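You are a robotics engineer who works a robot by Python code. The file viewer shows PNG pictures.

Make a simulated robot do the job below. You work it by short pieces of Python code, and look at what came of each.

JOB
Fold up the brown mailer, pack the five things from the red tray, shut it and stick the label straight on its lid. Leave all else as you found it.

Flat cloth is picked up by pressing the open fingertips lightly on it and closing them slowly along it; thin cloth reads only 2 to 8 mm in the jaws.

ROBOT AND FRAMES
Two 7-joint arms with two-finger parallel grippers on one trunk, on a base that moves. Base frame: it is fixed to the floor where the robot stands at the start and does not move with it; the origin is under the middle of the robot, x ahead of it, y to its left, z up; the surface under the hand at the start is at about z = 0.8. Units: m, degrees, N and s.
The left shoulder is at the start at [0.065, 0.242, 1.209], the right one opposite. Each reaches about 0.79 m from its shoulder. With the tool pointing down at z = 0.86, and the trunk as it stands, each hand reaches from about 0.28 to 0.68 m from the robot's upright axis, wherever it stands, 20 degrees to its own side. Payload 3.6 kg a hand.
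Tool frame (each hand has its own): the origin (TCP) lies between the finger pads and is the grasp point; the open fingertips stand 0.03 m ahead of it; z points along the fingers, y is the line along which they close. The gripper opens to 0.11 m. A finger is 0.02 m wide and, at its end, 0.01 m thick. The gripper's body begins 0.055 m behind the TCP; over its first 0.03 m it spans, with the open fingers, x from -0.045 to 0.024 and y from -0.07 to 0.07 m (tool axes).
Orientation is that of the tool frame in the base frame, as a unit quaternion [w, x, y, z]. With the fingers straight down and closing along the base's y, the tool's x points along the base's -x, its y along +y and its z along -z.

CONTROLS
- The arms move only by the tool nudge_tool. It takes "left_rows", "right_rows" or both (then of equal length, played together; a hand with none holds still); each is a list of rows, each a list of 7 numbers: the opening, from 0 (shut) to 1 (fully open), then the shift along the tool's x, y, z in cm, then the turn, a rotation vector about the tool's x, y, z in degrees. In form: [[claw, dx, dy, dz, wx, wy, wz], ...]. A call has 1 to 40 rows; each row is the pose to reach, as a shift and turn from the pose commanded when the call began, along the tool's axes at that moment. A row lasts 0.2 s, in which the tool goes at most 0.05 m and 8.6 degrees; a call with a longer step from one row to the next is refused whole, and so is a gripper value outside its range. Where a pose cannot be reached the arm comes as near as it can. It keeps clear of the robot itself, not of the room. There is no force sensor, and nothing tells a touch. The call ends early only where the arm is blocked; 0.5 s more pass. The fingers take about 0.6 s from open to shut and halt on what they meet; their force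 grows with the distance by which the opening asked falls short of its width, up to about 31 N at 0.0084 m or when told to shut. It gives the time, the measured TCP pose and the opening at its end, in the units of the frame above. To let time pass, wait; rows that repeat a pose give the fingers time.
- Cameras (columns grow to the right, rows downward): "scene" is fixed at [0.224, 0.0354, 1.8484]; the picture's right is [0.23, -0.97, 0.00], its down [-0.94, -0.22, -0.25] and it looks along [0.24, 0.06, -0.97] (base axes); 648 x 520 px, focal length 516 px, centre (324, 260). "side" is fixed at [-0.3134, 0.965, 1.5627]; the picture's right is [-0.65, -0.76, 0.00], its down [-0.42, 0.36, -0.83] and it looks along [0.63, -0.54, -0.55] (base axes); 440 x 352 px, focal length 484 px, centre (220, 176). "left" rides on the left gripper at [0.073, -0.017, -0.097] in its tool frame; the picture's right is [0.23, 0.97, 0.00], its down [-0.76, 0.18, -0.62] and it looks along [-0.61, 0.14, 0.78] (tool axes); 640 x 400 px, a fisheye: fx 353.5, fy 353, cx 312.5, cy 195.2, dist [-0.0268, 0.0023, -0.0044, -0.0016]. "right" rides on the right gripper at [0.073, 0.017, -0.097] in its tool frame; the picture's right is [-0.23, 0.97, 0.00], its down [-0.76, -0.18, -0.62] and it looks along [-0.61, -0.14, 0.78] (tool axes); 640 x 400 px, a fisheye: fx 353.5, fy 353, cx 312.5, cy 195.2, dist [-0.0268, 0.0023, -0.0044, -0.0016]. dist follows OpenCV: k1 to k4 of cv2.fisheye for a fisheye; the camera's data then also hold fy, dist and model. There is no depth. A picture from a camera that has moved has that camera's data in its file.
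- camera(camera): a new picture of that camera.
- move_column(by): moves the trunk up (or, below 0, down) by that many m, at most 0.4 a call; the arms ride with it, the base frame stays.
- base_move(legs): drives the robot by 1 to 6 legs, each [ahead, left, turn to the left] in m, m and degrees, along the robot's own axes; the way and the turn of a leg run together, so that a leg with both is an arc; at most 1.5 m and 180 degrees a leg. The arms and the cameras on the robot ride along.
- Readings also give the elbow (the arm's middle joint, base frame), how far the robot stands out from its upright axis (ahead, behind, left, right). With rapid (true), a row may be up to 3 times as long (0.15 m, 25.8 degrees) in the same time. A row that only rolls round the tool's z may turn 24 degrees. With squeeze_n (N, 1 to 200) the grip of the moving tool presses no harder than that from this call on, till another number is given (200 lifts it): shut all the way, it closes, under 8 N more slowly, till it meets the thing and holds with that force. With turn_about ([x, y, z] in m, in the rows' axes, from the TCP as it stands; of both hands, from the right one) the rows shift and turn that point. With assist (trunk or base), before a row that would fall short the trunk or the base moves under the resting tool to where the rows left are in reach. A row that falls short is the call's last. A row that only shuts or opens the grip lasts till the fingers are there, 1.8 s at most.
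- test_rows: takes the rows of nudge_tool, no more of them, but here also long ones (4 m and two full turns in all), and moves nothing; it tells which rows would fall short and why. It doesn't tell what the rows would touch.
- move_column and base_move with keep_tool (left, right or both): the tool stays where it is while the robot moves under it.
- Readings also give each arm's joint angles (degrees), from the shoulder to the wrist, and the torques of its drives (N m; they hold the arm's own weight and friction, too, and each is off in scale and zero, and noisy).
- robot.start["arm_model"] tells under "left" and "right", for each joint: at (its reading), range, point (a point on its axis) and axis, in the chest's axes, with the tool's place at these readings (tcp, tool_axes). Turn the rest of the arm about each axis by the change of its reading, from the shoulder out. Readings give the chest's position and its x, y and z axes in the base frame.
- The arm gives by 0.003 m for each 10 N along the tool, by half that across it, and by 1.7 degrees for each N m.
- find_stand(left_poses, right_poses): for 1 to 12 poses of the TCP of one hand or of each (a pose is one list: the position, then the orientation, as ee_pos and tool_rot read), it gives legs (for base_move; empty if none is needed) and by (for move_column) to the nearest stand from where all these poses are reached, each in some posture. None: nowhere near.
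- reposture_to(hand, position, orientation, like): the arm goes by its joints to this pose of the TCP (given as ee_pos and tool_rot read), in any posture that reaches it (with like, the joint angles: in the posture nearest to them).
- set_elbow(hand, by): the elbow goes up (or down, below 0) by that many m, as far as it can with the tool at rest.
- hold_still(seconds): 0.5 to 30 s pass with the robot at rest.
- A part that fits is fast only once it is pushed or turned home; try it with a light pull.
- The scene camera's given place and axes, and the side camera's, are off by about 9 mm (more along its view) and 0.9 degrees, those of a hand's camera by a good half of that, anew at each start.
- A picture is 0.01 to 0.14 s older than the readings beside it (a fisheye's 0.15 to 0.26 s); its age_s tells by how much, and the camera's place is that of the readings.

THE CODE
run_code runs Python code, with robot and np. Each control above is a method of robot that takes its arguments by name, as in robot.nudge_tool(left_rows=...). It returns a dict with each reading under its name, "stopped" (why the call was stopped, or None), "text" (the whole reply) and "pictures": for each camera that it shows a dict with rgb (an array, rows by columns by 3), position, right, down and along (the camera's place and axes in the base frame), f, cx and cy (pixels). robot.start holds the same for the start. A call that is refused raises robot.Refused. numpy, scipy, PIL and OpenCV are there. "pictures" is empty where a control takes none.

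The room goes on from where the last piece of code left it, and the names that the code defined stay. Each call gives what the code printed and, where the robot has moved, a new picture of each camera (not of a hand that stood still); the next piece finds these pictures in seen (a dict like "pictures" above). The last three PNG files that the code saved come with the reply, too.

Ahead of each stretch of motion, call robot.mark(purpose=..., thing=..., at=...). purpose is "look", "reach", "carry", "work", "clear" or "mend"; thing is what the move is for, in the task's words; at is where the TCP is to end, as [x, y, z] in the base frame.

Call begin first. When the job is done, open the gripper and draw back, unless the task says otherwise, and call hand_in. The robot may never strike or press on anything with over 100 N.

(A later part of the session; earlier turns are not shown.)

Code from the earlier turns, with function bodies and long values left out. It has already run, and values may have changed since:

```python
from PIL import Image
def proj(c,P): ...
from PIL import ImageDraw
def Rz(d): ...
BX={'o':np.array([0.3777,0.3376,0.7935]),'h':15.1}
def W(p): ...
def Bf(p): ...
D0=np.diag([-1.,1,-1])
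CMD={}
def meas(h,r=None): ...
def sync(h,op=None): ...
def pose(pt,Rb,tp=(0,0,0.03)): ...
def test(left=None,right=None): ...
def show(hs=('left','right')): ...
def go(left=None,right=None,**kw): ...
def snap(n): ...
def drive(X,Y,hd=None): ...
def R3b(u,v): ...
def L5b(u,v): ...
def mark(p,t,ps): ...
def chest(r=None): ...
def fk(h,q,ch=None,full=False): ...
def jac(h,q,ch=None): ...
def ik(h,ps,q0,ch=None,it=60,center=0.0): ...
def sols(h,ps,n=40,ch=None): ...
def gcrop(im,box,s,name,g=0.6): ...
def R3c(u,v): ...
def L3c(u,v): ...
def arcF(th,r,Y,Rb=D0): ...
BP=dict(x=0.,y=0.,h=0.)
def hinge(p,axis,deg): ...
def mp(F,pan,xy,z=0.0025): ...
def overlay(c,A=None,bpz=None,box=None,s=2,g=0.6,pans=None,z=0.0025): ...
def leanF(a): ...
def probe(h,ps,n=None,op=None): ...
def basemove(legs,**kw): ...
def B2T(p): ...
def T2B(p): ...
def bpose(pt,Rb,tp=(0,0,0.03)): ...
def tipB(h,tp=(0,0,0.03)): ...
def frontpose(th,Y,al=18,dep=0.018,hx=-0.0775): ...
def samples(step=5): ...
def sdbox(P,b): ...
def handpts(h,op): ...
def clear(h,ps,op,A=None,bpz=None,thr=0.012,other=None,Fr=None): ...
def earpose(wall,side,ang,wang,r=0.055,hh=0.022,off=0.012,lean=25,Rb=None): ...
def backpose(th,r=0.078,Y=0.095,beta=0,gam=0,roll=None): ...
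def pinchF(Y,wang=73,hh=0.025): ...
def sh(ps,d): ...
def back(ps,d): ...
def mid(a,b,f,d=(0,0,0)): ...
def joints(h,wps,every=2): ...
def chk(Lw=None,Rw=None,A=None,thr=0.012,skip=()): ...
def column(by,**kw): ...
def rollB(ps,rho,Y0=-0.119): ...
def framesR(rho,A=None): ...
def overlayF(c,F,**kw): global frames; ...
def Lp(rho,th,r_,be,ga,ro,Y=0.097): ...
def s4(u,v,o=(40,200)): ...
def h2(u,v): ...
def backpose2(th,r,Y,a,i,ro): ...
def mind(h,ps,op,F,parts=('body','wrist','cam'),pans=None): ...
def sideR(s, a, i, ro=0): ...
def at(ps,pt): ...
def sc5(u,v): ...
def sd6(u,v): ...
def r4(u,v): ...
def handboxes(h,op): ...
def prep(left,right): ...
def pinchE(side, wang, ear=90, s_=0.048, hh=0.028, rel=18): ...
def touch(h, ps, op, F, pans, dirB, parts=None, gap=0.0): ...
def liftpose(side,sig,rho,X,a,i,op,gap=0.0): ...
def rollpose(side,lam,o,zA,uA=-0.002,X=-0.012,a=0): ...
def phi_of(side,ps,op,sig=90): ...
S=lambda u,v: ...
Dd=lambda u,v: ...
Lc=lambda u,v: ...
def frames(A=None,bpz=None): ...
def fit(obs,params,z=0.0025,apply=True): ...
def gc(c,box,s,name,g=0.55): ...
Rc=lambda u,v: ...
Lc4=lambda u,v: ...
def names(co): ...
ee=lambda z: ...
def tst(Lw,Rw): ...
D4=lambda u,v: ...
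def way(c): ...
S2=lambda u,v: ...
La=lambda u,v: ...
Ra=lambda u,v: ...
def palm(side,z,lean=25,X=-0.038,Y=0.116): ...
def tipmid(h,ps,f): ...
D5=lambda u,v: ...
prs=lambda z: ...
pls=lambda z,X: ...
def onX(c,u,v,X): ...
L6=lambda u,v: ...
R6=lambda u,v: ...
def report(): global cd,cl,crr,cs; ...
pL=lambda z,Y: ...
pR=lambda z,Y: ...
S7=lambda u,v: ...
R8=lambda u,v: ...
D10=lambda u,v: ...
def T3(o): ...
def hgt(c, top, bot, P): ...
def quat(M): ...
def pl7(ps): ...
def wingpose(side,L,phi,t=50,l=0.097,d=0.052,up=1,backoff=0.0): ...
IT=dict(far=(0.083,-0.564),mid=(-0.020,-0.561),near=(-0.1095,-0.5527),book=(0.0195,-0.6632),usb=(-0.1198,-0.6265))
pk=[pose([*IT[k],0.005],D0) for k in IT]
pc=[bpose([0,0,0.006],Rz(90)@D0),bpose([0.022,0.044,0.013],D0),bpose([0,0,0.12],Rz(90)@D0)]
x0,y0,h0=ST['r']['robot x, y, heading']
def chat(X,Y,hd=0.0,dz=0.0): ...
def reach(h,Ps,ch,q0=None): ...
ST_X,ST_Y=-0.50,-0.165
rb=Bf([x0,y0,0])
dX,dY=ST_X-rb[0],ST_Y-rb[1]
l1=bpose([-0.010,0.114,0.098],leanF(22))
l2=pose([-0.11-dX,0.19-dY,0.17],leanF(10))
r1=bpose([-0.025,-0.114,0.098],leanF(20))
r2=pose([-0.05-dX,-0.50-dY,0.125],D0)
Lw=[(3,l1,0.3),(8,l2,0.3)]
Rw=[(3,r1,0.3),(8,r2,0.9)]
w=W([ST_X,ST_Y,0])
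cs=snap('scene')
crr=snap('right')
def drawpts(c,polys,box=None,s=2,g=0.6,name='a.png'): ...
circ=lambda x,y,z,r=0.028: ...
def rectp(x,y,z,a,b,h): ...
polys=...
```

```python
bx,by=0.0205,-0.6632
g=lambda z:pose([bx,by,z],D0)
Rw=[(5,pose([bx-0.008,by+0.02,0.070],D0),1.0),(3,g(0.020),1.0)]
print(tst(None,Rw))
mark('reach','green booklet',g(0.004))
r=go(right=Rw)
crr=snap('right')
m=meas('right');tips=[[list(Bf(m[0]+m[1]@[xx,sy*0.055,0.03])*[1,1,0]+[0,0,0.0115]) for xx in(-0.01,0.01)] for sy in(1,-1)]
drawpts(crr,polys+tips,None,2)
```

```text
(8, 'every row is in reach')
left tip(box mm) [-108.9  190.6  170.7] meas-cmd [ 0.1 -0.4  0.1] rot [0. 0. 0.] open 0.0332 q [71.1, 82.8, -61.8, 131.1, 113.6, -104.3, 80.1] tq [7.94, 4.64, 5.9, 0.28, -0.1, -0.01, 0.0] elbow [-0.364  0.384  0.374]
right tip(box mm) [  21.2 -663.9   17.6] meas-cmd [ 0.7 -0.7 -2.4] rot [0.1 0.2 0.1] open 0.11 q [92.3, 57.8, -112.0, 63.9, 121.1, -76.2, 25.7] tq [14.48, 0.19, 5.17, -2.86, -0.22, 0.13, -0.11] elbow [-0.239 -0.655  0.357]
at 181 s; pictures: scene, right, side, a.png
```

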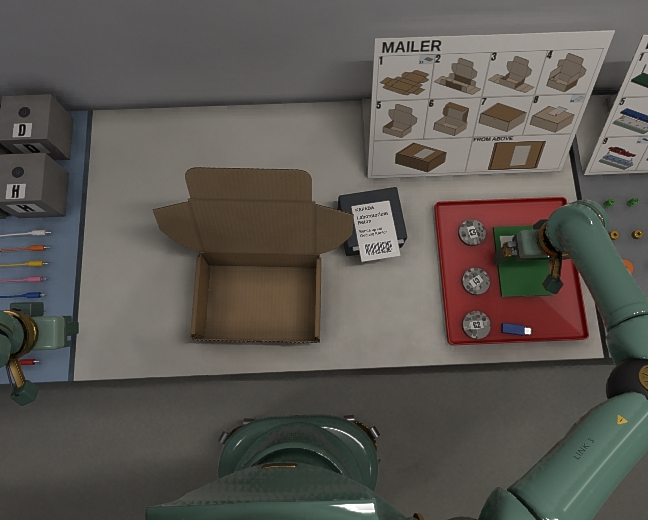

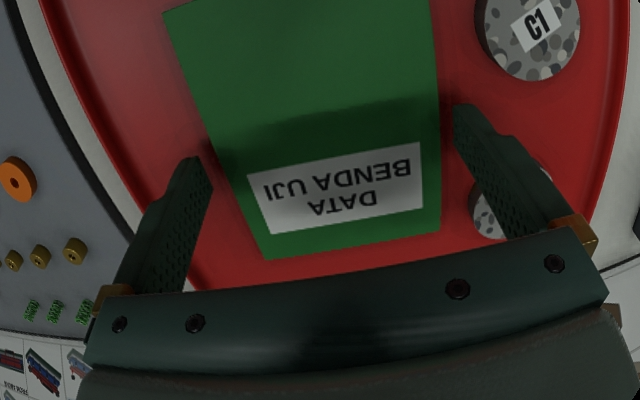

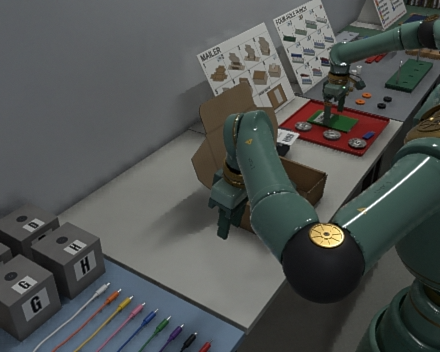

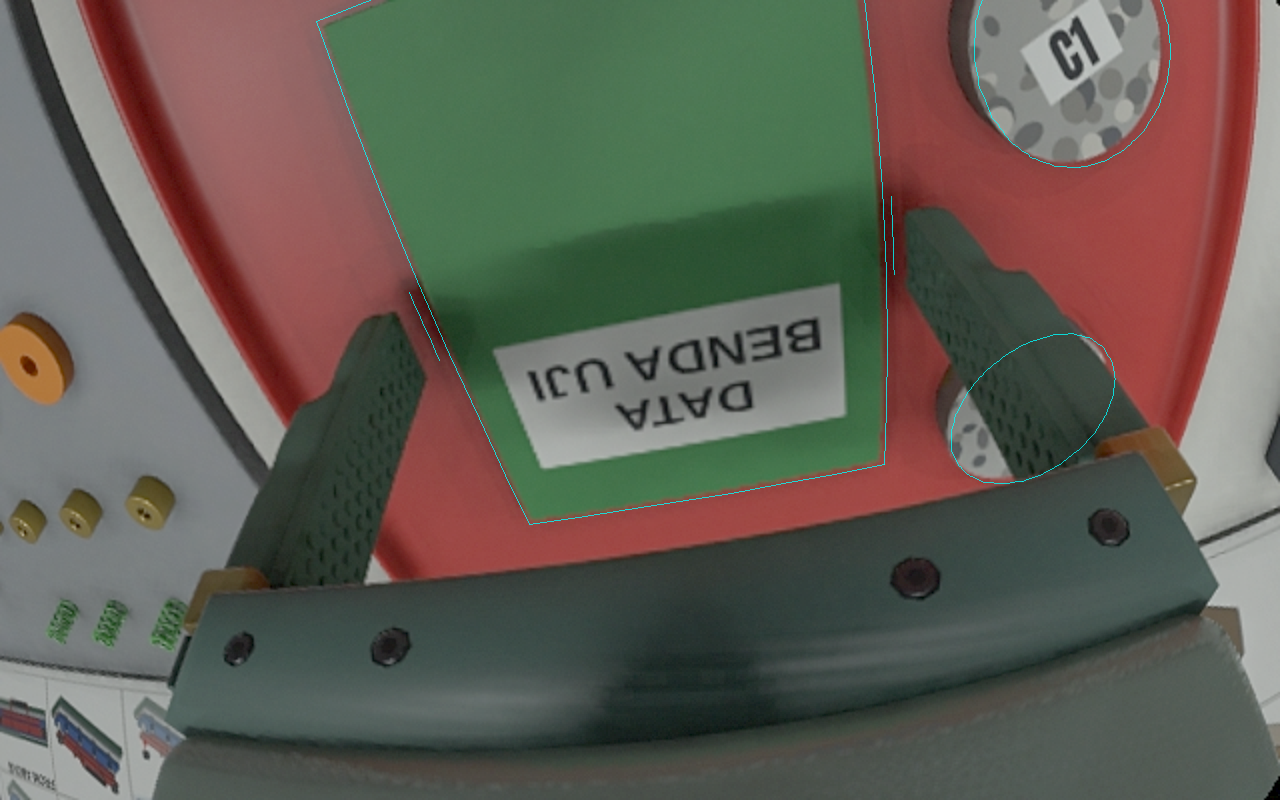

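```python
CMD['right'][0]=CMD['right'][0]+Rz(BX['h'])@np.array([0.0005,-0.0005,-0.002])
by=-0.6635
r=go(right=[(2,g(0.0035),1.0),(2,g(0.0033),0.85)])
w=r['right_opening']
if 0.099<w<0.108:
    o=0.85
    Rw=[(2,pose([0.014,-0.657,0.040],D0),o),(5,pose([-0.062,-0.48,0.112],Rz(33)@D0),o),(5,pose([-0.064,-0.26,0.116],Rz(74)@D0),o),(4,bpose([0,0,0.098],Rz(90)@D0),o)]
    print(tst(None,Rw));chk(None,Rw,thr=0.01)
    mark('carry','green booklet',bpose([0,0,0.003],Rz(90)@D0))
    r=go(right=Rw)
cs=snap('scene');crr=snap('right');cd=snap('side')
overlay(crr,s=2).save('a.png')
```

```text
left tip(box mm) [-109.2  190.9  170.7] meas-cmd [-0.1 -0.2  0.1] rot [0. 0. 0.] open 0.0332 q [71.1, 82.8, -61.8, 131.1, 113.6, -104.3, 80.1] tq [7.88, 4.56, 6.04, 0.35, -0.11, -0.01, 0.02] elbow [-0.364  0.384  0.374]
right tip(box mm) [  19.7 -663.4    5.5] meas-cmd [-0.8  0.1  2.2] rot [ 0.   0.1 -0.2] open 0.1041 q [90.2, 56.9, -111.7, 62.5, 120.7, -74.3, 24.9] tq [13.84, -1.01, 4.92, -3.22, -0.12, 0.05, -0.1] elbow [-0.239 -0.654  0.351]
(17, 'every row is in reach')
1 right ['tray:-8']
2 right ['tray:14']
left tip(box mm) [-108.9  190.8  170.7] meas-cmd [ 0.1 -0.2  0.1] rot [0. 0. 0.] open 0.0332 q [71.4, 82.9, -61.6, 131.2, 114.2, -104.7, 80.3] tq [7.17, 5.09, 5.88, 0.13, -0.12, 0.03, 0.01] elbow [-0.365  0.381  0.372]
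right tip(box mm) [ -50.  -124.1   97.8] meas-cmd [-0.5 -0.3 -0.2] rot [-0.2  0.3 -0.3] open 0.104 q [98.8, 3.6, -103.2, 86.5, 118.8, -91.9, 23.5] tq [16.15, -1.59, 6.32, -1.94, -0.12, 0.07, -0.12] elbow [-0.115 -0.4    0.382]
at 186 s; pictures: scene, right, side, a.png
```

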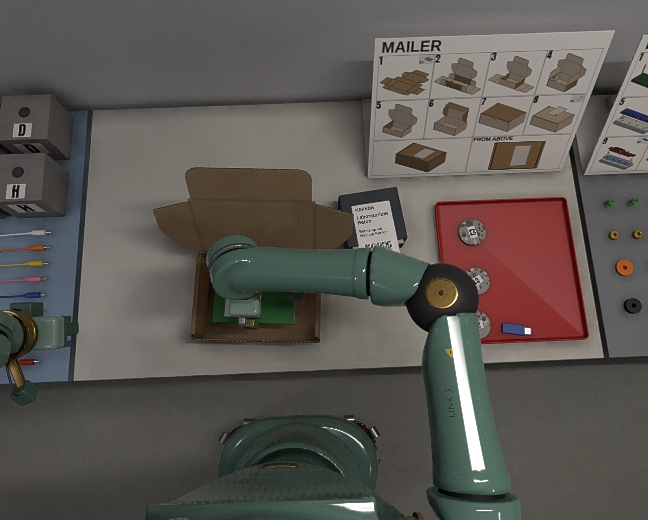

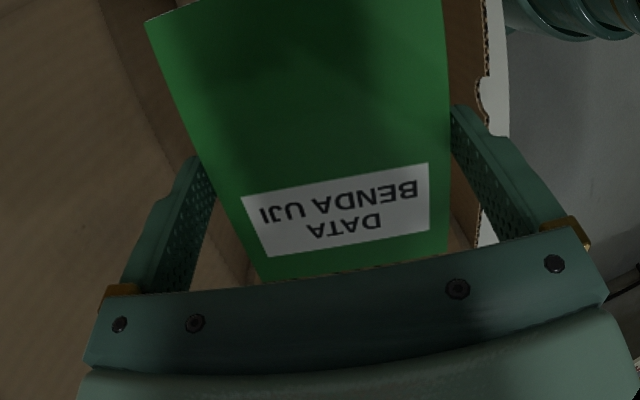

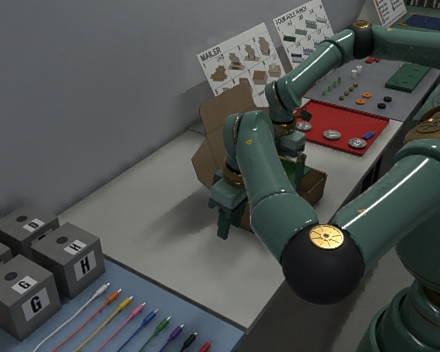

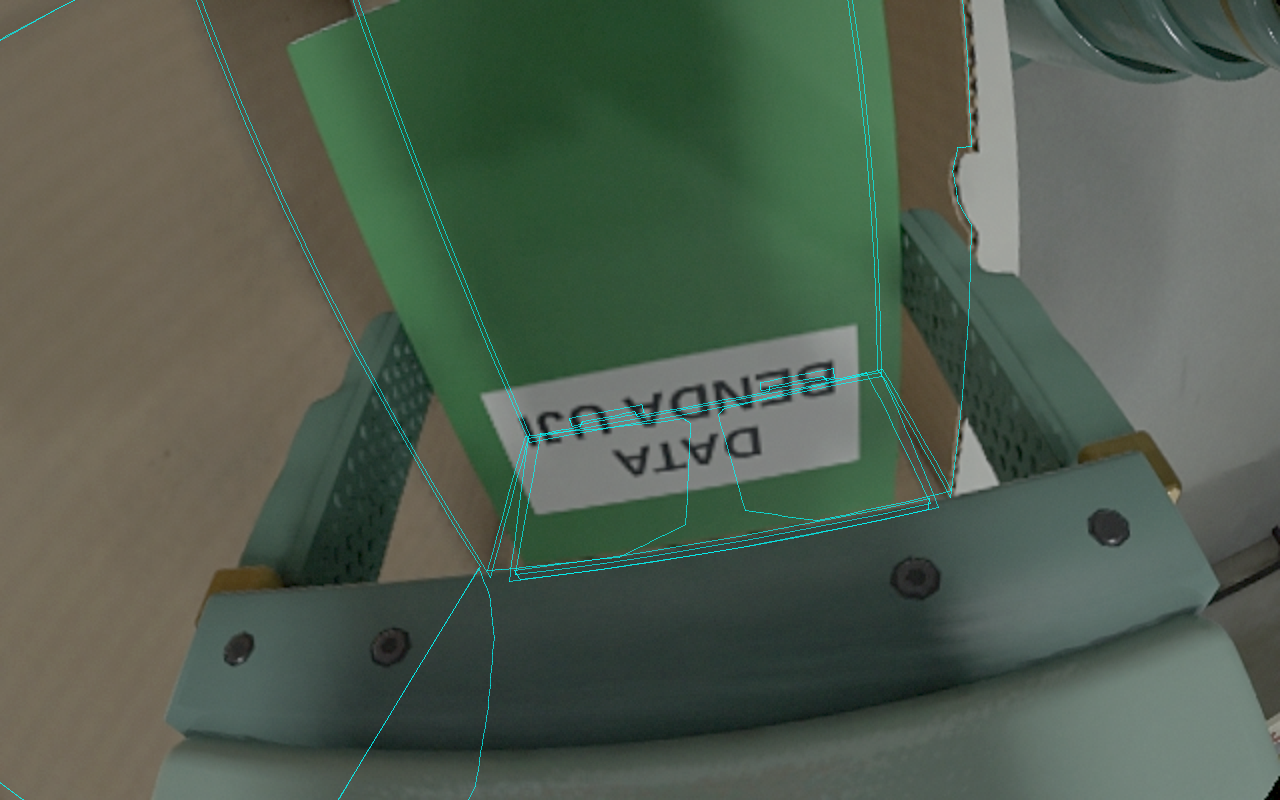

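```python
RB=Rz(90)@D0
def place(x,y,z,Rb,oh,oo,thing,first=True):
    mark('carry',thing,bpose([x,y,z],Rb))
    return [(3,bpose([x,y,z+0.022],Rb),oh),(2,bpose([x,y,z],Rb),oh),(2,bpose([x,y,z-0.0003],Rb),oo)]
def totray(x,y,Rb,oo,tgt,yaw,op,z=0.0048):
    y0_=np.degrees(np.arctan2(Rb[1,1],Rb[0,1]))-90+BP['h']
    return [(3,bpose([x,y,0.092],Rb),oo),(4,pose([-0.062,-0.30,0.112],Rz(y0_*0.65+yaw*0.35)@D0),(oo+op)/2),(5,pose([tgt[0]*0.7-0.02,tgt[1]+0.035,0.075],Rz(y0_*0.08+yaw*0.92)@D0),op),(3,pose([*tgt,0.026],Rz(yaw)@D0),op),(2,pose([*tgt,z],Rz(yaw)@D0),op)]
def tobox(tgt,yaw,oh,x,y,Rb):
    y1=np.degrees(np.arctan2(Rb[1,1],Rb[0,1]))-90+BP['h']
    return [(2,pose([*tgt,0.036],Rz(yaw)@D0),oh),(4,pose([min(tgt[0],-0.045)*0.3-0.04,-0.44,0.104],Rz(yaw*0.7+y1*0.3)@D0),oh),(4,pose([-0.058,-0.27,0.114],Rz(yaw*0.22+y1*0.78)@D0),oh),(4,bpose([x,y,0.090],Rb),oh)]
pb=place(0,0,0.0026,RB,0.85,1.0,'green booklet')
chk(None,pb,thr=0.005)
r=go(right=pb)
if not r['stopped']:
    Rw=totray(0,0,RB,1.0,IT['near'],12,0.068/0.11)
    print(tst(None,Rw));chk(None,Rw,thr=0.005,skip=('tray',))
    mark('reach','concrete disc C2',Rw[-1][1])
    r=go(right=Rw)
cs=snap('scene');crr=snap('right');cd=snap('side')
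drawpts(crr,polys[:3]+polys[4:],None,2);overlay(cs,box=(110,160,400,380),s=4).save('c.png')
```

```text
4 right ['table:10']
5 right ['f+tip/base:0', 'f-tip/base:0', 'table:3']
6 right ['f+tip/base:-0', 'f-tip/base:-0', 'table:2']
7 right ['f+tip/base:-0', 'f-tip/base:-0', 'table:2']
left tip(box mm) [-109.   190.8  170.7] meas-cmd [ 0.  -0.2  0.1] rot [0. 0. 0.] open 0.0332 q [71.4, 82.9, -61.6, 131.2, 114.2, -104.7, 80.3] tq [7.33, 4.69, 6.04, 0.13, -0.08, -0.01, 0.04] elbow [-0.365  0.381  0.372]
right tip(box mm) [ -49.5 -124.8    3.4] meas-cmd [ 0.  -1.   1.1] rot [-0.1 -0.1  0.1] open 0.1103 q [87.2, 1.4, -106.7, 79.1, 106.4, -85.0, 18.3] tq [15.7, -3.61, 5.37, -0.76, -0.11, 0.16, -0.16] elbow [-0.124 -0.388  0.323]
(19, 'every row is in reach')
19 right ['table:5']
left tip(box mm) [-109.1  190.7  170.8] meas-cmd [-0.1 -0.3  0.2] rot [0. 0. 0.] open 0.0332 q [71.0, 82.8, -61.8, 131.1, 113.5, -104.2, 80.0] tq [7.68, 4.45, 5.97, 0.05, -0.1, 0.01, 0.04] elbow [-0.366  0.382  0.373]
right tip(box mm) [-109.7 -553.6    5.8] meas-cmd [-0.2 -0.9  1. ] rot [-0.2  0.1  0.2] open 0.0683 q [94.8, 73.2, -118.0, 111.3, 96.7, -72.8, 50.0] tq [9.27, -2.07, 5.55, -1.03, -0.22, 0.1, -0.16] elbow [-0.314 -0.7    0.37 ]
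at 192 s; pictures: scene, right, side, a.png, c.png
```

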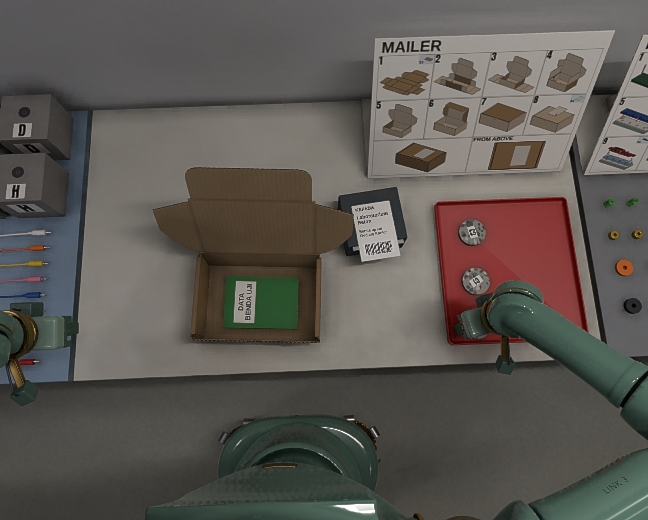

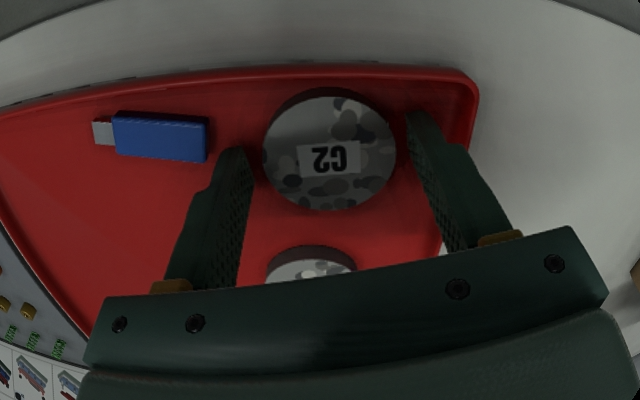

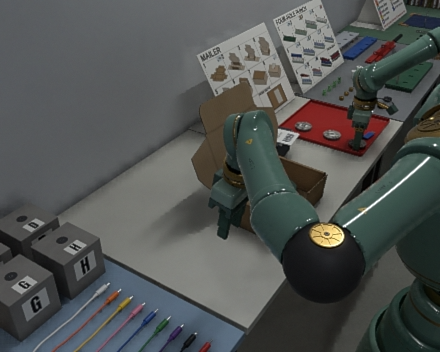

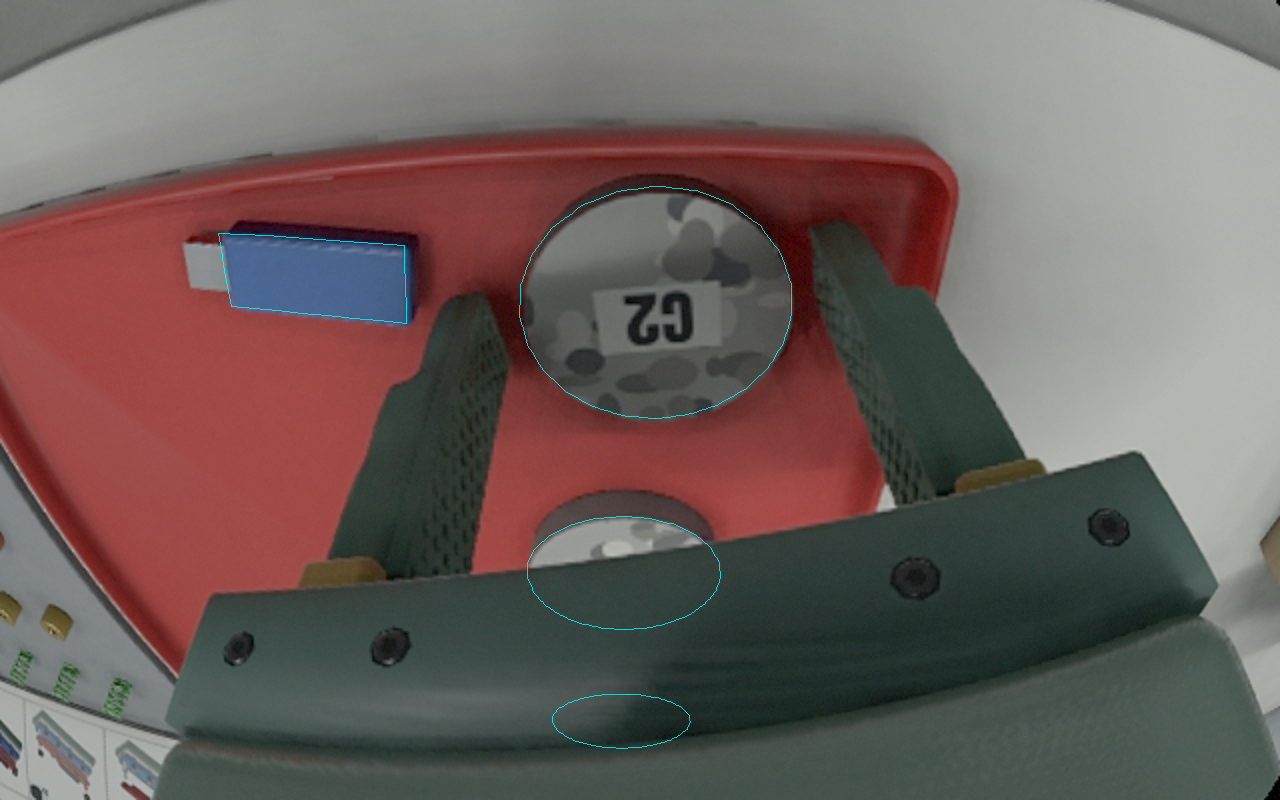

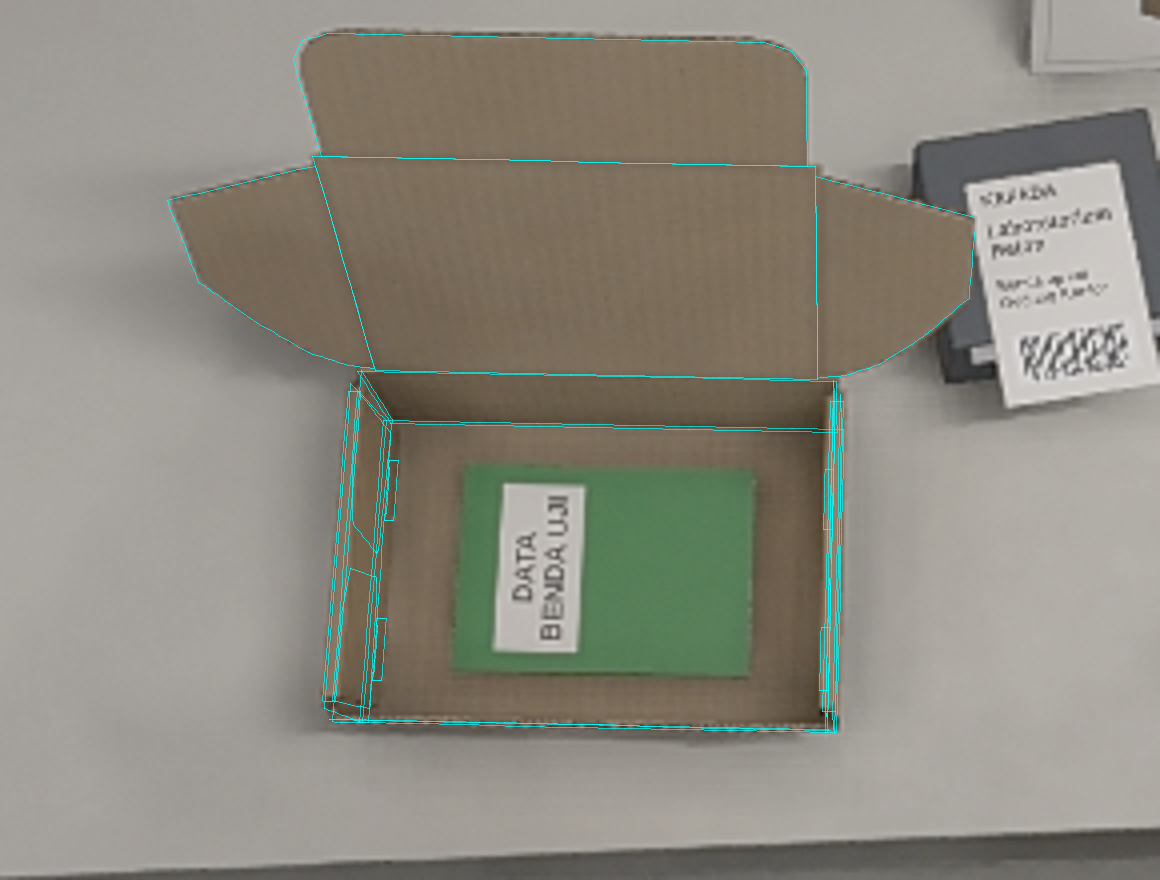

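```python
def cycle(name,tgt,yaw,wid,x,y,z,Rb,nxt,oo=0.067):
    c=CMD['right'][:2];oh=(wid-0.008)/0.11
    r=go(right=[(2,c,oh)])
    w=r['right_opening']
    if not(wid-0.005<w<wid+0.004): print('grip reading off',w);return False
    Rw=tobox(tgt,yaw,oh,x,y,Rb)+place(x,y,z,Rb,oh,oo/0.11,name)
    t=tst(None,Rw);print(t);chk(None,Rw,thr=0.004,skip=('tray','table'))
    if 'every row' not in t[1]: return False
    r=go(right=Rw)
    if r['stopped'] or nxt is None: return not r['stopped']
    Rw=totray(x,y,Rb,oo/0.11,*nxt[1:]);t=tst(None,Rw);print(t);chk(None,Rw,thr=0.004,skip=('tray','table'))
    if 'every row' not in t[1]: return False
    mark('reach',nxt[0],Rw[-1][1]);r=go(right=Rw);return not r['stopped']
ok=cycle('concrete disc C2',IT['near'],12,0.056,0.018,0.061,0.0098,RB,('concrete disc C1',IT['mid'],20,0.070/0.11))
cs=snap('scene');crr=snap('right');cd=snap('side')
drawpts(crr,polys[:2]+polys[4:],None,2);overlay(cs,box=(110,160,400,380),s=4).save('c.png')
```

```text
left tip(box mm) [-109.   190.7  170.7] meas-cmd [ 0.  -0.3  0.1] rot [0. 0. 0.] open 0.0332 q [71.0, 82.8, -61.8, 131.1, 113.5, -104.2, 80.0] tq [7.85, 4.79, 6.0, 0.29, -0.13, -0.03, 0.02] elbow [-0.366  0.382  0.373]
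right tip(box mm) [-109.2 -553.3    5.7] meas-cmd [ 0.3 -0.6  0.9] rot [-0.2  0.1  0.2] open 0.0536 q [94.8, 73.1, -117.9, 111.3, 96.7, -72.8, 50.0] tq [9.13, -0.75, 5.0, -0.49, -0.05, 0.02, -0.14] elbow [-0.315 -0.696  0.371]
(24, 'every row is in reach')
left tip(box mm) [-109.   190.8  170.6] meas-cmd [ 0.  -0.2  0. ] rot [0. 0. 0.] open 0.0332 q [71.5, 82.9, -61.5, 131.2, 114.2, -104.7, 80.3] tq [7.69, 4.61, 5.76, 0.37, -0.08, -0.08, 0.05] elbow [-0.362  0.383  0.372]
right tip(box mm) [-27.2 -64.4  10.6] meas-cmd [ 0.9 -0.5  1.1] rot [-0.1 -0.1 -0.3] open 0.0666 q [86.0, -11.1, -104.7, 59.9, 110.9, -87.4, 12.3] tq [14.56, -4.53, 5.06, -1.37, -0.08, 0.05, -0.21] elbow [-0.136 -0.32   0.316]
(21, 'every row is in reach')
left tip(box mm) [-109.   190.8  170.7] meas-cmd [ 0.  -0.2  0.1] rot [0. 0. 0.] open 0.0332 q [71.4, 82.9, -61.6, 131.2, 114.2, -104.7, 80.3] tq [7.67, 4.22, 6.0, 0.13, -0.07, -0.02, 0.05] elbow [-0.362  0.383  0.372]
right tip(box mm) [ -18.6 -561.     6.9] meas-cmd [ 1.4 -0.   2.1] rot [-0.2  0.2  0.2] open 0.0697 q [94.4, 60.3, -114.7, 90.2, 107.8, -73.1, 31.2] tq [13.45, -0.94, 5.61, -1.56, -0.19, 0.07, -0.1] elbow [-0.255 -0.664  0.366]
at 203 s; pictures: scene, right, side, a.png, c.png
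```

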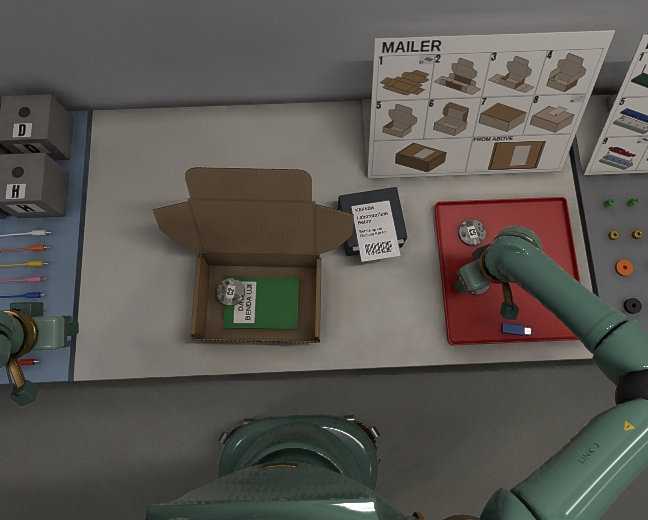

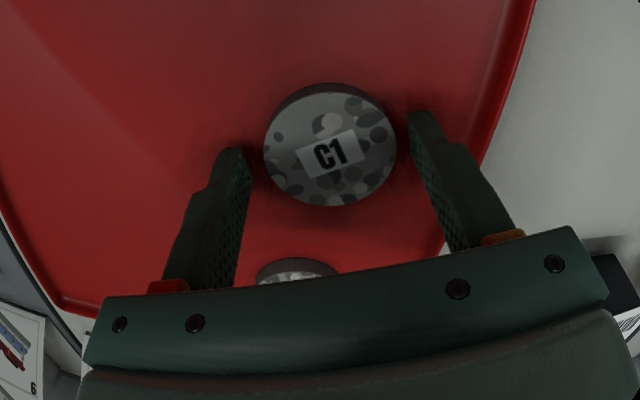

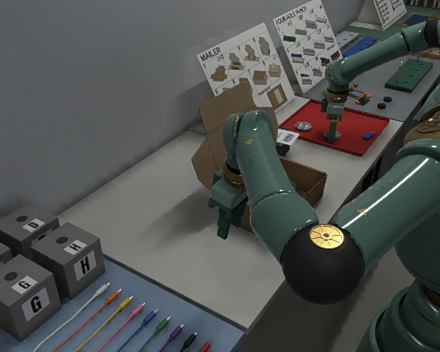

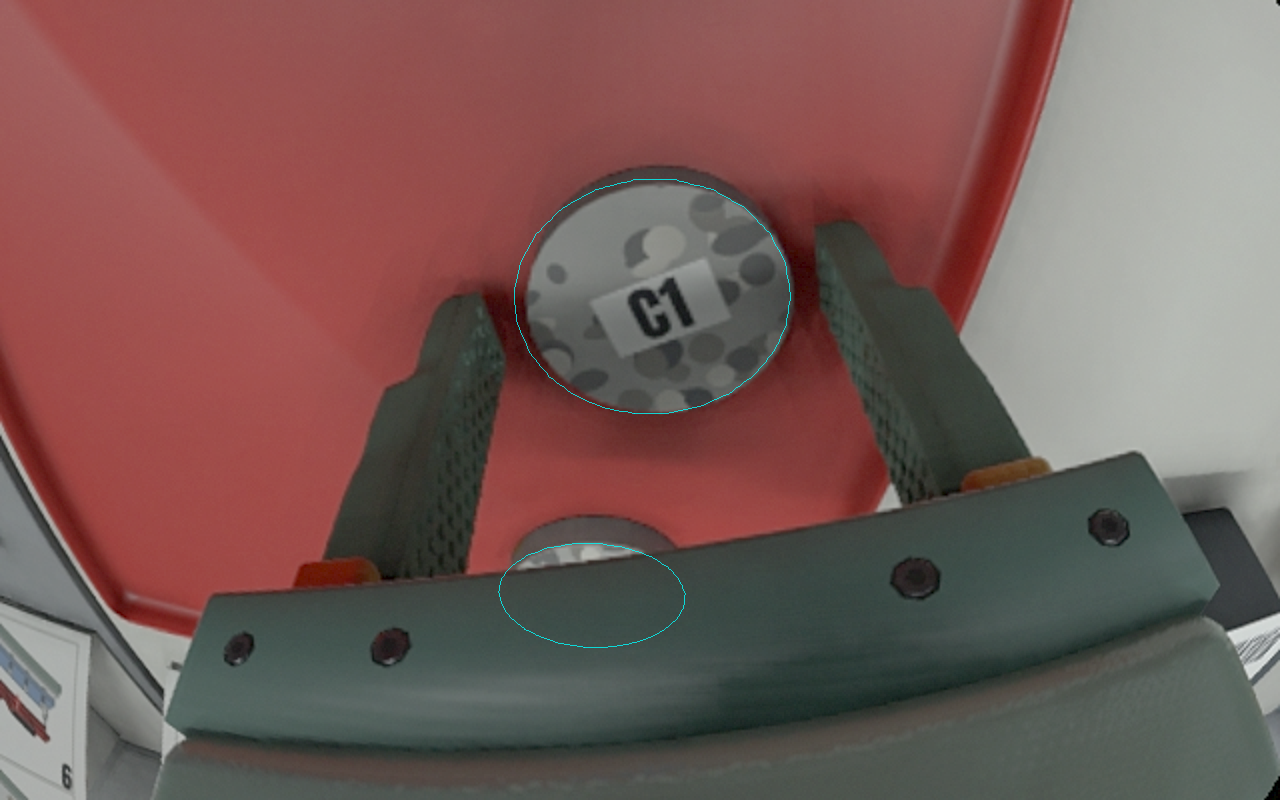

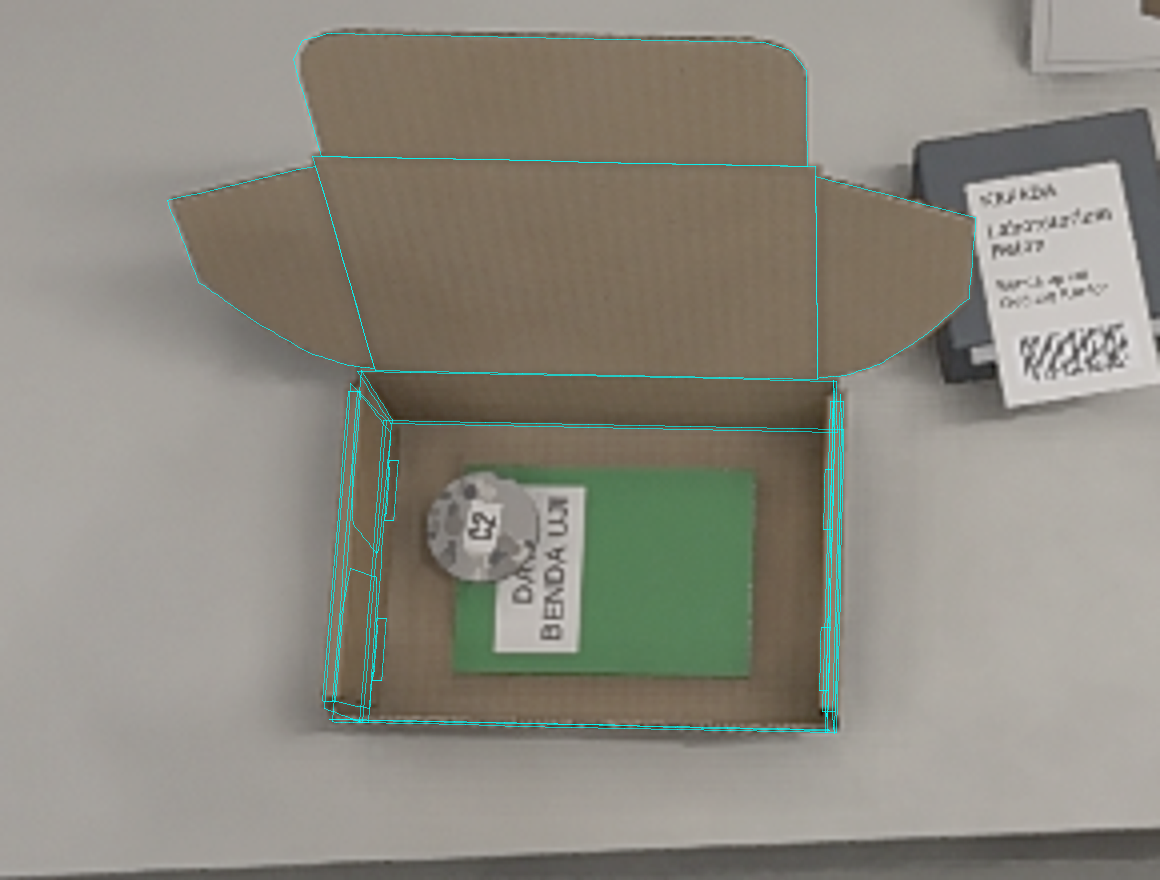

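```python
ok=cycle('concrete disc C1',IT['mid'],20,0.054,0.017,0.001,0.0098,RB,('concrete disc C3',IT['far'],10,0.070/0.11),oo=0.066)
cs=snap('scene');crr=snap('right');cd=snap('side')
overlay(cs,box=(110,160,400,380),s=4).save('c.png')
```

```text
left tip(box mm) [-109.1  190.7  170.7] meas-cmd [-0.1 -0.3  0.1] rot [0. 0. 0.] open 0.0332 q [71.4, 82.9, -61.6, 131.2, 114.2, -104.7, 80.2] tq [7.85, 4.77, 6.16, 0.22, -0.13, 0.0, 0.03] elbow [-0.362  0.383  0.372]
right tip(box mm) [ -19.3 -561.3    5.1] meas-cmd [ 0.7 -0.3  0.3] rot [-0.3  0.1  0.2] open 0.0535 q [94.4, 60.4, -114.7, 90.2, 107.8, -73.2, 31.2] tq [12.13, -1.73, 5.96, -2.07, -0.08, 0.03, -0.17] elbow [-0.255 -0.664  0.366]
(22, 'every row is in reach')
left tip(box mm) [-109.   191.   170.6] meas-cmd [0. 0. 0.] rot [0. 0. 0.] open 0.0332 q [71.1, 82.8, -61.7, 131.1, 113.7, -104.4, 80.1] tq [7.77, 4.87, 6.06, 0.33, -0.09, -0.02, 0.06] elbow [-0.366  0.383  0.373]
right tip(box mm) [ -32.1 -124.5   10.3] meas-cmd [ 0.5 -0.7  0.8] rot [-0.2  0.   0.3] open 0.0661 q [87.9, 0.7, -106.3, 75.1, 108.5, -85.3, 14.6] tq [15.35, -2.59, 5.28, -1.57, -0.22, 0.04, -0.18] elbow [-0.123 -0.383  0.326]
(19, 'every row is in reach')
left tip(box mm) [-109.   190.7  170.7] meas-cmd [ 0.  -0.3  0.1] rot [0. 0. 0.] open 0.0332 q [71.5, 82.9, -61.5, 131.3, 114.2, -104.8, 80.3] tq [7.74, 4.65, 5.94, 0.37, -0.12, 0.0, 0.04] elbow [-0.366  0.383  0.371]
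right tip(box mm) [  83.8 -566.2    5.9] meas-cmd [ 0.8 -2.2  1.1] rot [ 0.   0.  -0.1] open 0.0693 q [89.1, 42.0, -108.1, 55.2, 120.8, -78.3, 24.7] tq [17.18, -0.29, 4.72, -2.88, -0.18, 0.13, -0.18] elbow [-0.182 -0.593  0.339]
at 213 s; pictures: scene, right, side, c.png
```

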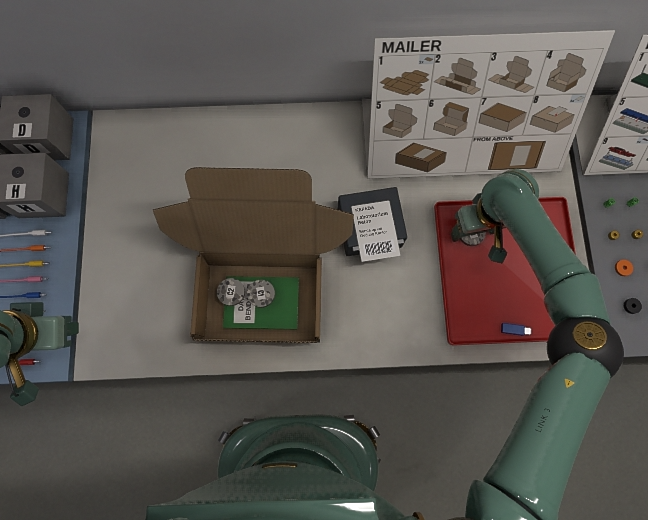

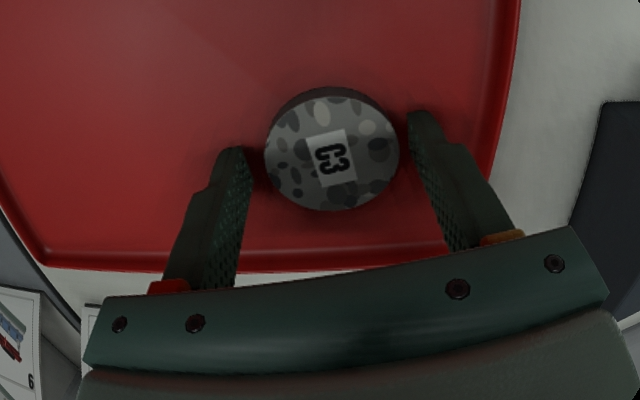

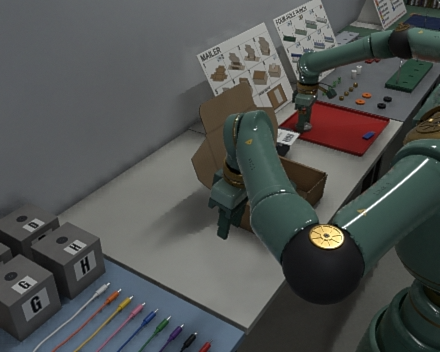

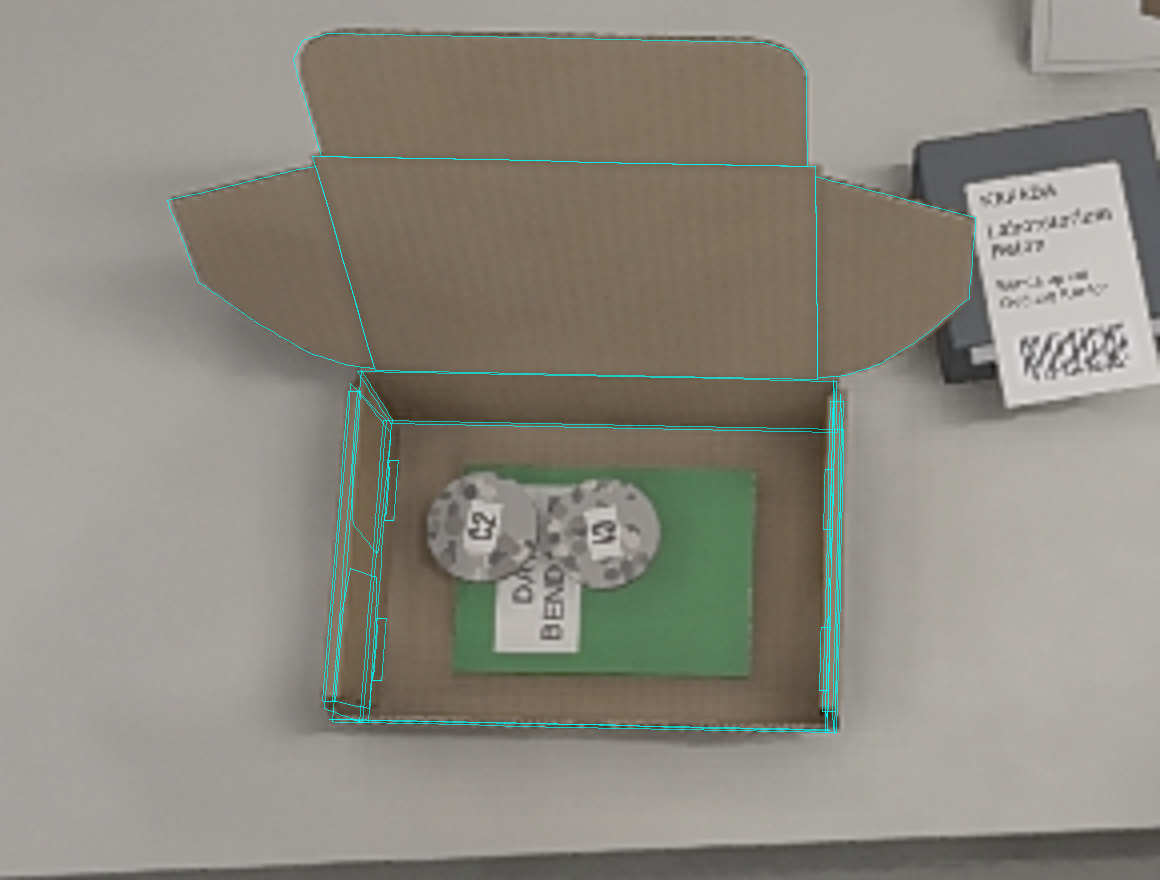

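```python
USB=(-0.1198,-0.6322)
ok=cycle('concrete disc C3',IT['far'],10,0.054,0.017,-0.060,0.0098,RB,('blue USB stick',USB,-9,0.070/0.11),oo=0.066)
cs=snap('scene');crr=snap('right');cd=snap('side')
overlay(cs,box=(110,160,400,380),s=4).save('c.png')
```

```text
left tip(box mm) [-109.1  190.8  170.7] meas-cmd [-0.1 -0.2  0.1] rot [0. 0. 0.] open 0.0332 q [71.5, 82.9, -61.5, 131.3, 114.2, -104.7, 80.3] tq [8.1, 4.7, 5.97, 0.2, -0.11, -0.04, 0.04] elbow [-0.366  0.383  0.371]
right tip(box mm) [  83.9 -566.     6.3] meas-cmd [ 0.9 -2.   1.5] rot [ 0.2 -0.  -0.3] open 0.0535 q [89.1, 42.0, -108.0, 55.0, 121.0, -78.4, 24.6] tq [16.24, -1.2, 5.13, -2.84, -0.13, 0.03, -0.14] elbow [-0.182 -0.593  0.339]
(24, 'every row is in reach')
left tip(box mm) [-109.1  191.   170.6] meas-cmd [-0.1 -0.1  0. ] rot [0. 0. 0.] open 0.0332 q [71.0, 82.8, -61.9, 131.0, 113.5, -104.2, 80.0] tq [7.91, 4.49, 5.87, 0.29, -0.11, 0.0, 0.05] elbow [-0.363  0.382  0.373]
right tip(box mm) [ -35.8 -185.8   10.6] meas-cmd [ 0.2 -1.2  1.1] rot [-0.1  0.2  0.2] open 0.0656 q [87.9, 11.8, -106.0, 86.1, 105.5, -85.2, 15.0] tq [15.61, -2.42, 6.0, -0.96, -0.3, -0.05, -0.17] elbow [-0.125 -0.443  0.328]
(21, 'every row is in reach')
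left tip(box mm) [-109.   190.6  170.8] meas-cmd [-0.  -0.4  0.2] rot [0. 0. 0.] open 0.0332 q [71.4, 82.9, -61.6, 131.2, 114.1, -104.6, 80.2] tq [7.89, 4.58, 5.81, 0.35, -0.09, 0.0, 0.05] elbow [-0.362  0.384  0.373]
right tip(box mm) [-118.7 -633.8    5.6] meas-cmd [ 1.1 -1.6  0.8] rot [-0.2  0.   0.3] open 0.0694 q [97.6, 81.3, -120.1, 104.0, 101.2, -71.2, 53.4] tq [8.7, -1.09, 5.41, -1.01, -0.22, 0.0, -0.12] elbow [-0.359 -0.712  0.373]
at 224 s; pictures: scene, right, side, c.png
```

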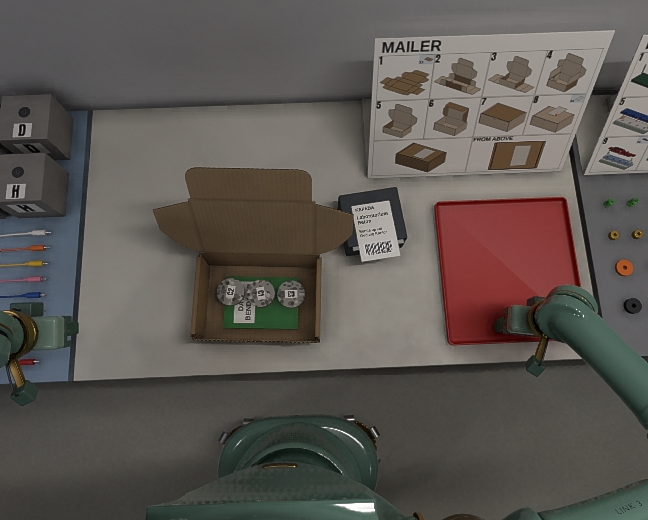

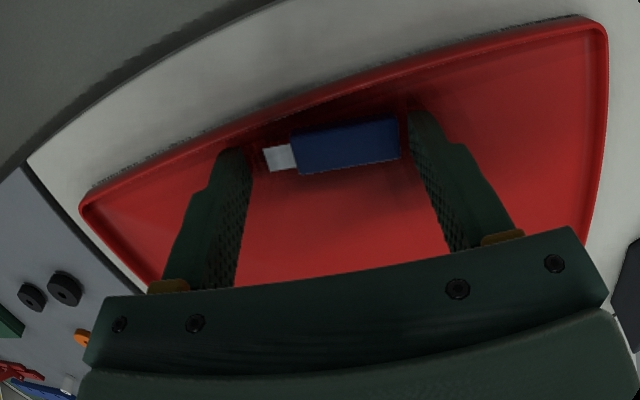

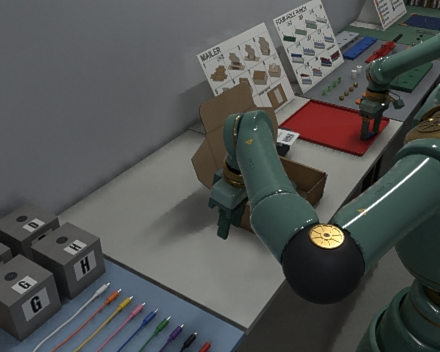

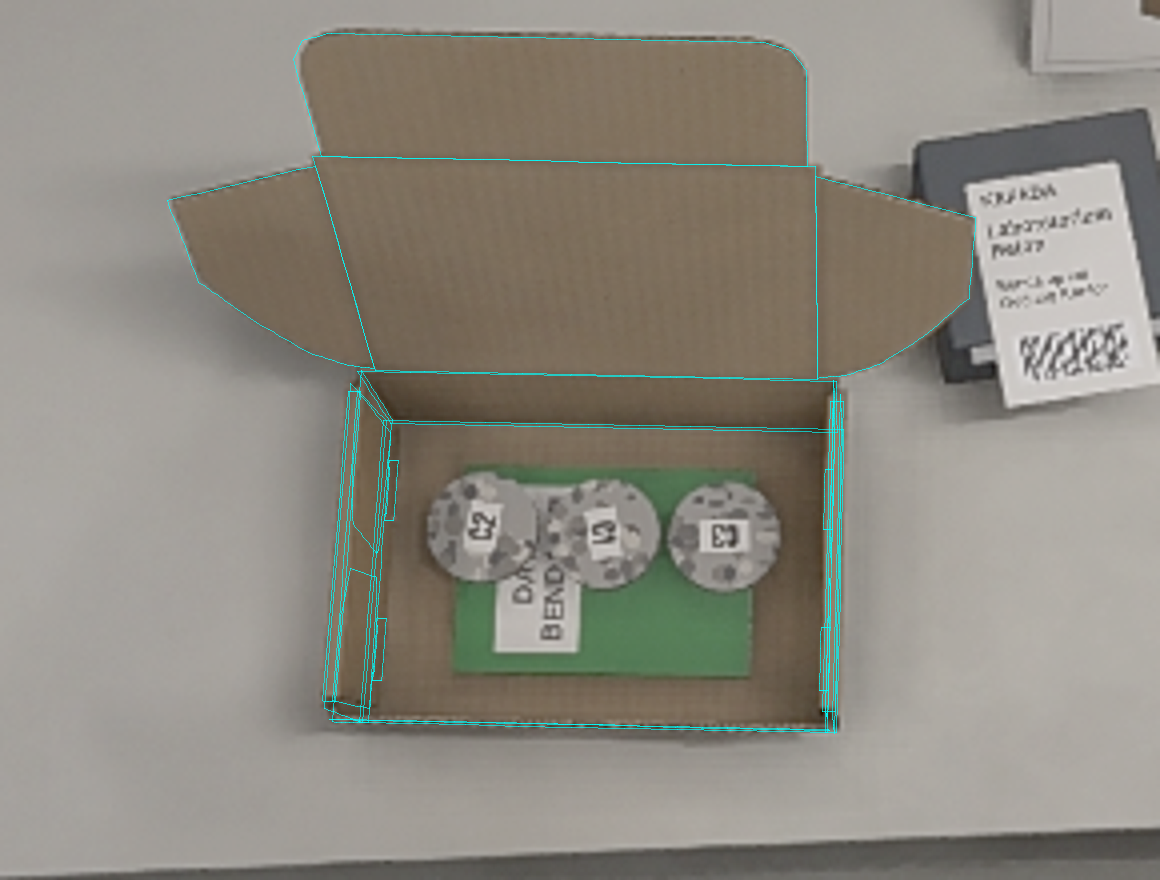

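```python
ok=cycle('blue USB stick',USB,-9,0.058,-0.031,-0.020,0.0098,D0,None,oo=0.070)
cs=snap('scene');crr=snap('right');cd=snap('side')
overlay(crr,s=2).save('c.png')
```

```text
left tip(box mm) [-109.1  190.7  170.7] meas-cmd [-0.1 -0.3  0.1] rot [0. 0. 0.] open 0.0332 q [71.3, 82.9, -61.6, 131.2, 114.0, -104.6, 80.2] tq [7.99, 4.72, 5.79, 0.34, -0.07, 0.01, 0.04] elbow [-0.362  0.384  0.373]
right tip(box mm) [-118.6 -633.7    6.1] meas-cmd [ 1.2 -1.5  1.3] rot [-0.3  0.3 -0.3] open 0.056 q [97.6, 81.2, -120.0, 104.0, 101.3, -71.4, 54.0] tq [8.64, -1.82, 5.75, -1.58, -0.18, 0.03, -0.16] elbow [-0.357 -0.713  0.372]
(23, 'every row is in reach')
left tip(box mm) [-109.   190.8  170.6] meas-cmd [ 0.  -0.2  0. ] rot [0. 0. 0.] open 0.0332 q [71.1, 82.8, -61.8, 131.1, 113.7, -104.4, 80.1] tq [7.85, 4.6, 5.83, 0.35, -0.14, 0.02, 0.04] elbow [-0.363  0.385  0.371]
right tip(box mm) [ -80.4 -143.3   10.1] meas-cmd [ 1.3 -1.2  0.6] rot [ 0.1 -0.   0.1] open 0.0699 q [93.9, 4.1, -114.4, 90.5, 106.7, -77.2, 113.3] tq [13.73, -2.92, 5.22, -1.16, 0.1, 0.08, -0.14] elbow [-0.117 -0.403  0.351]
at 231 s; pictures: scene, right, side, c.png
```

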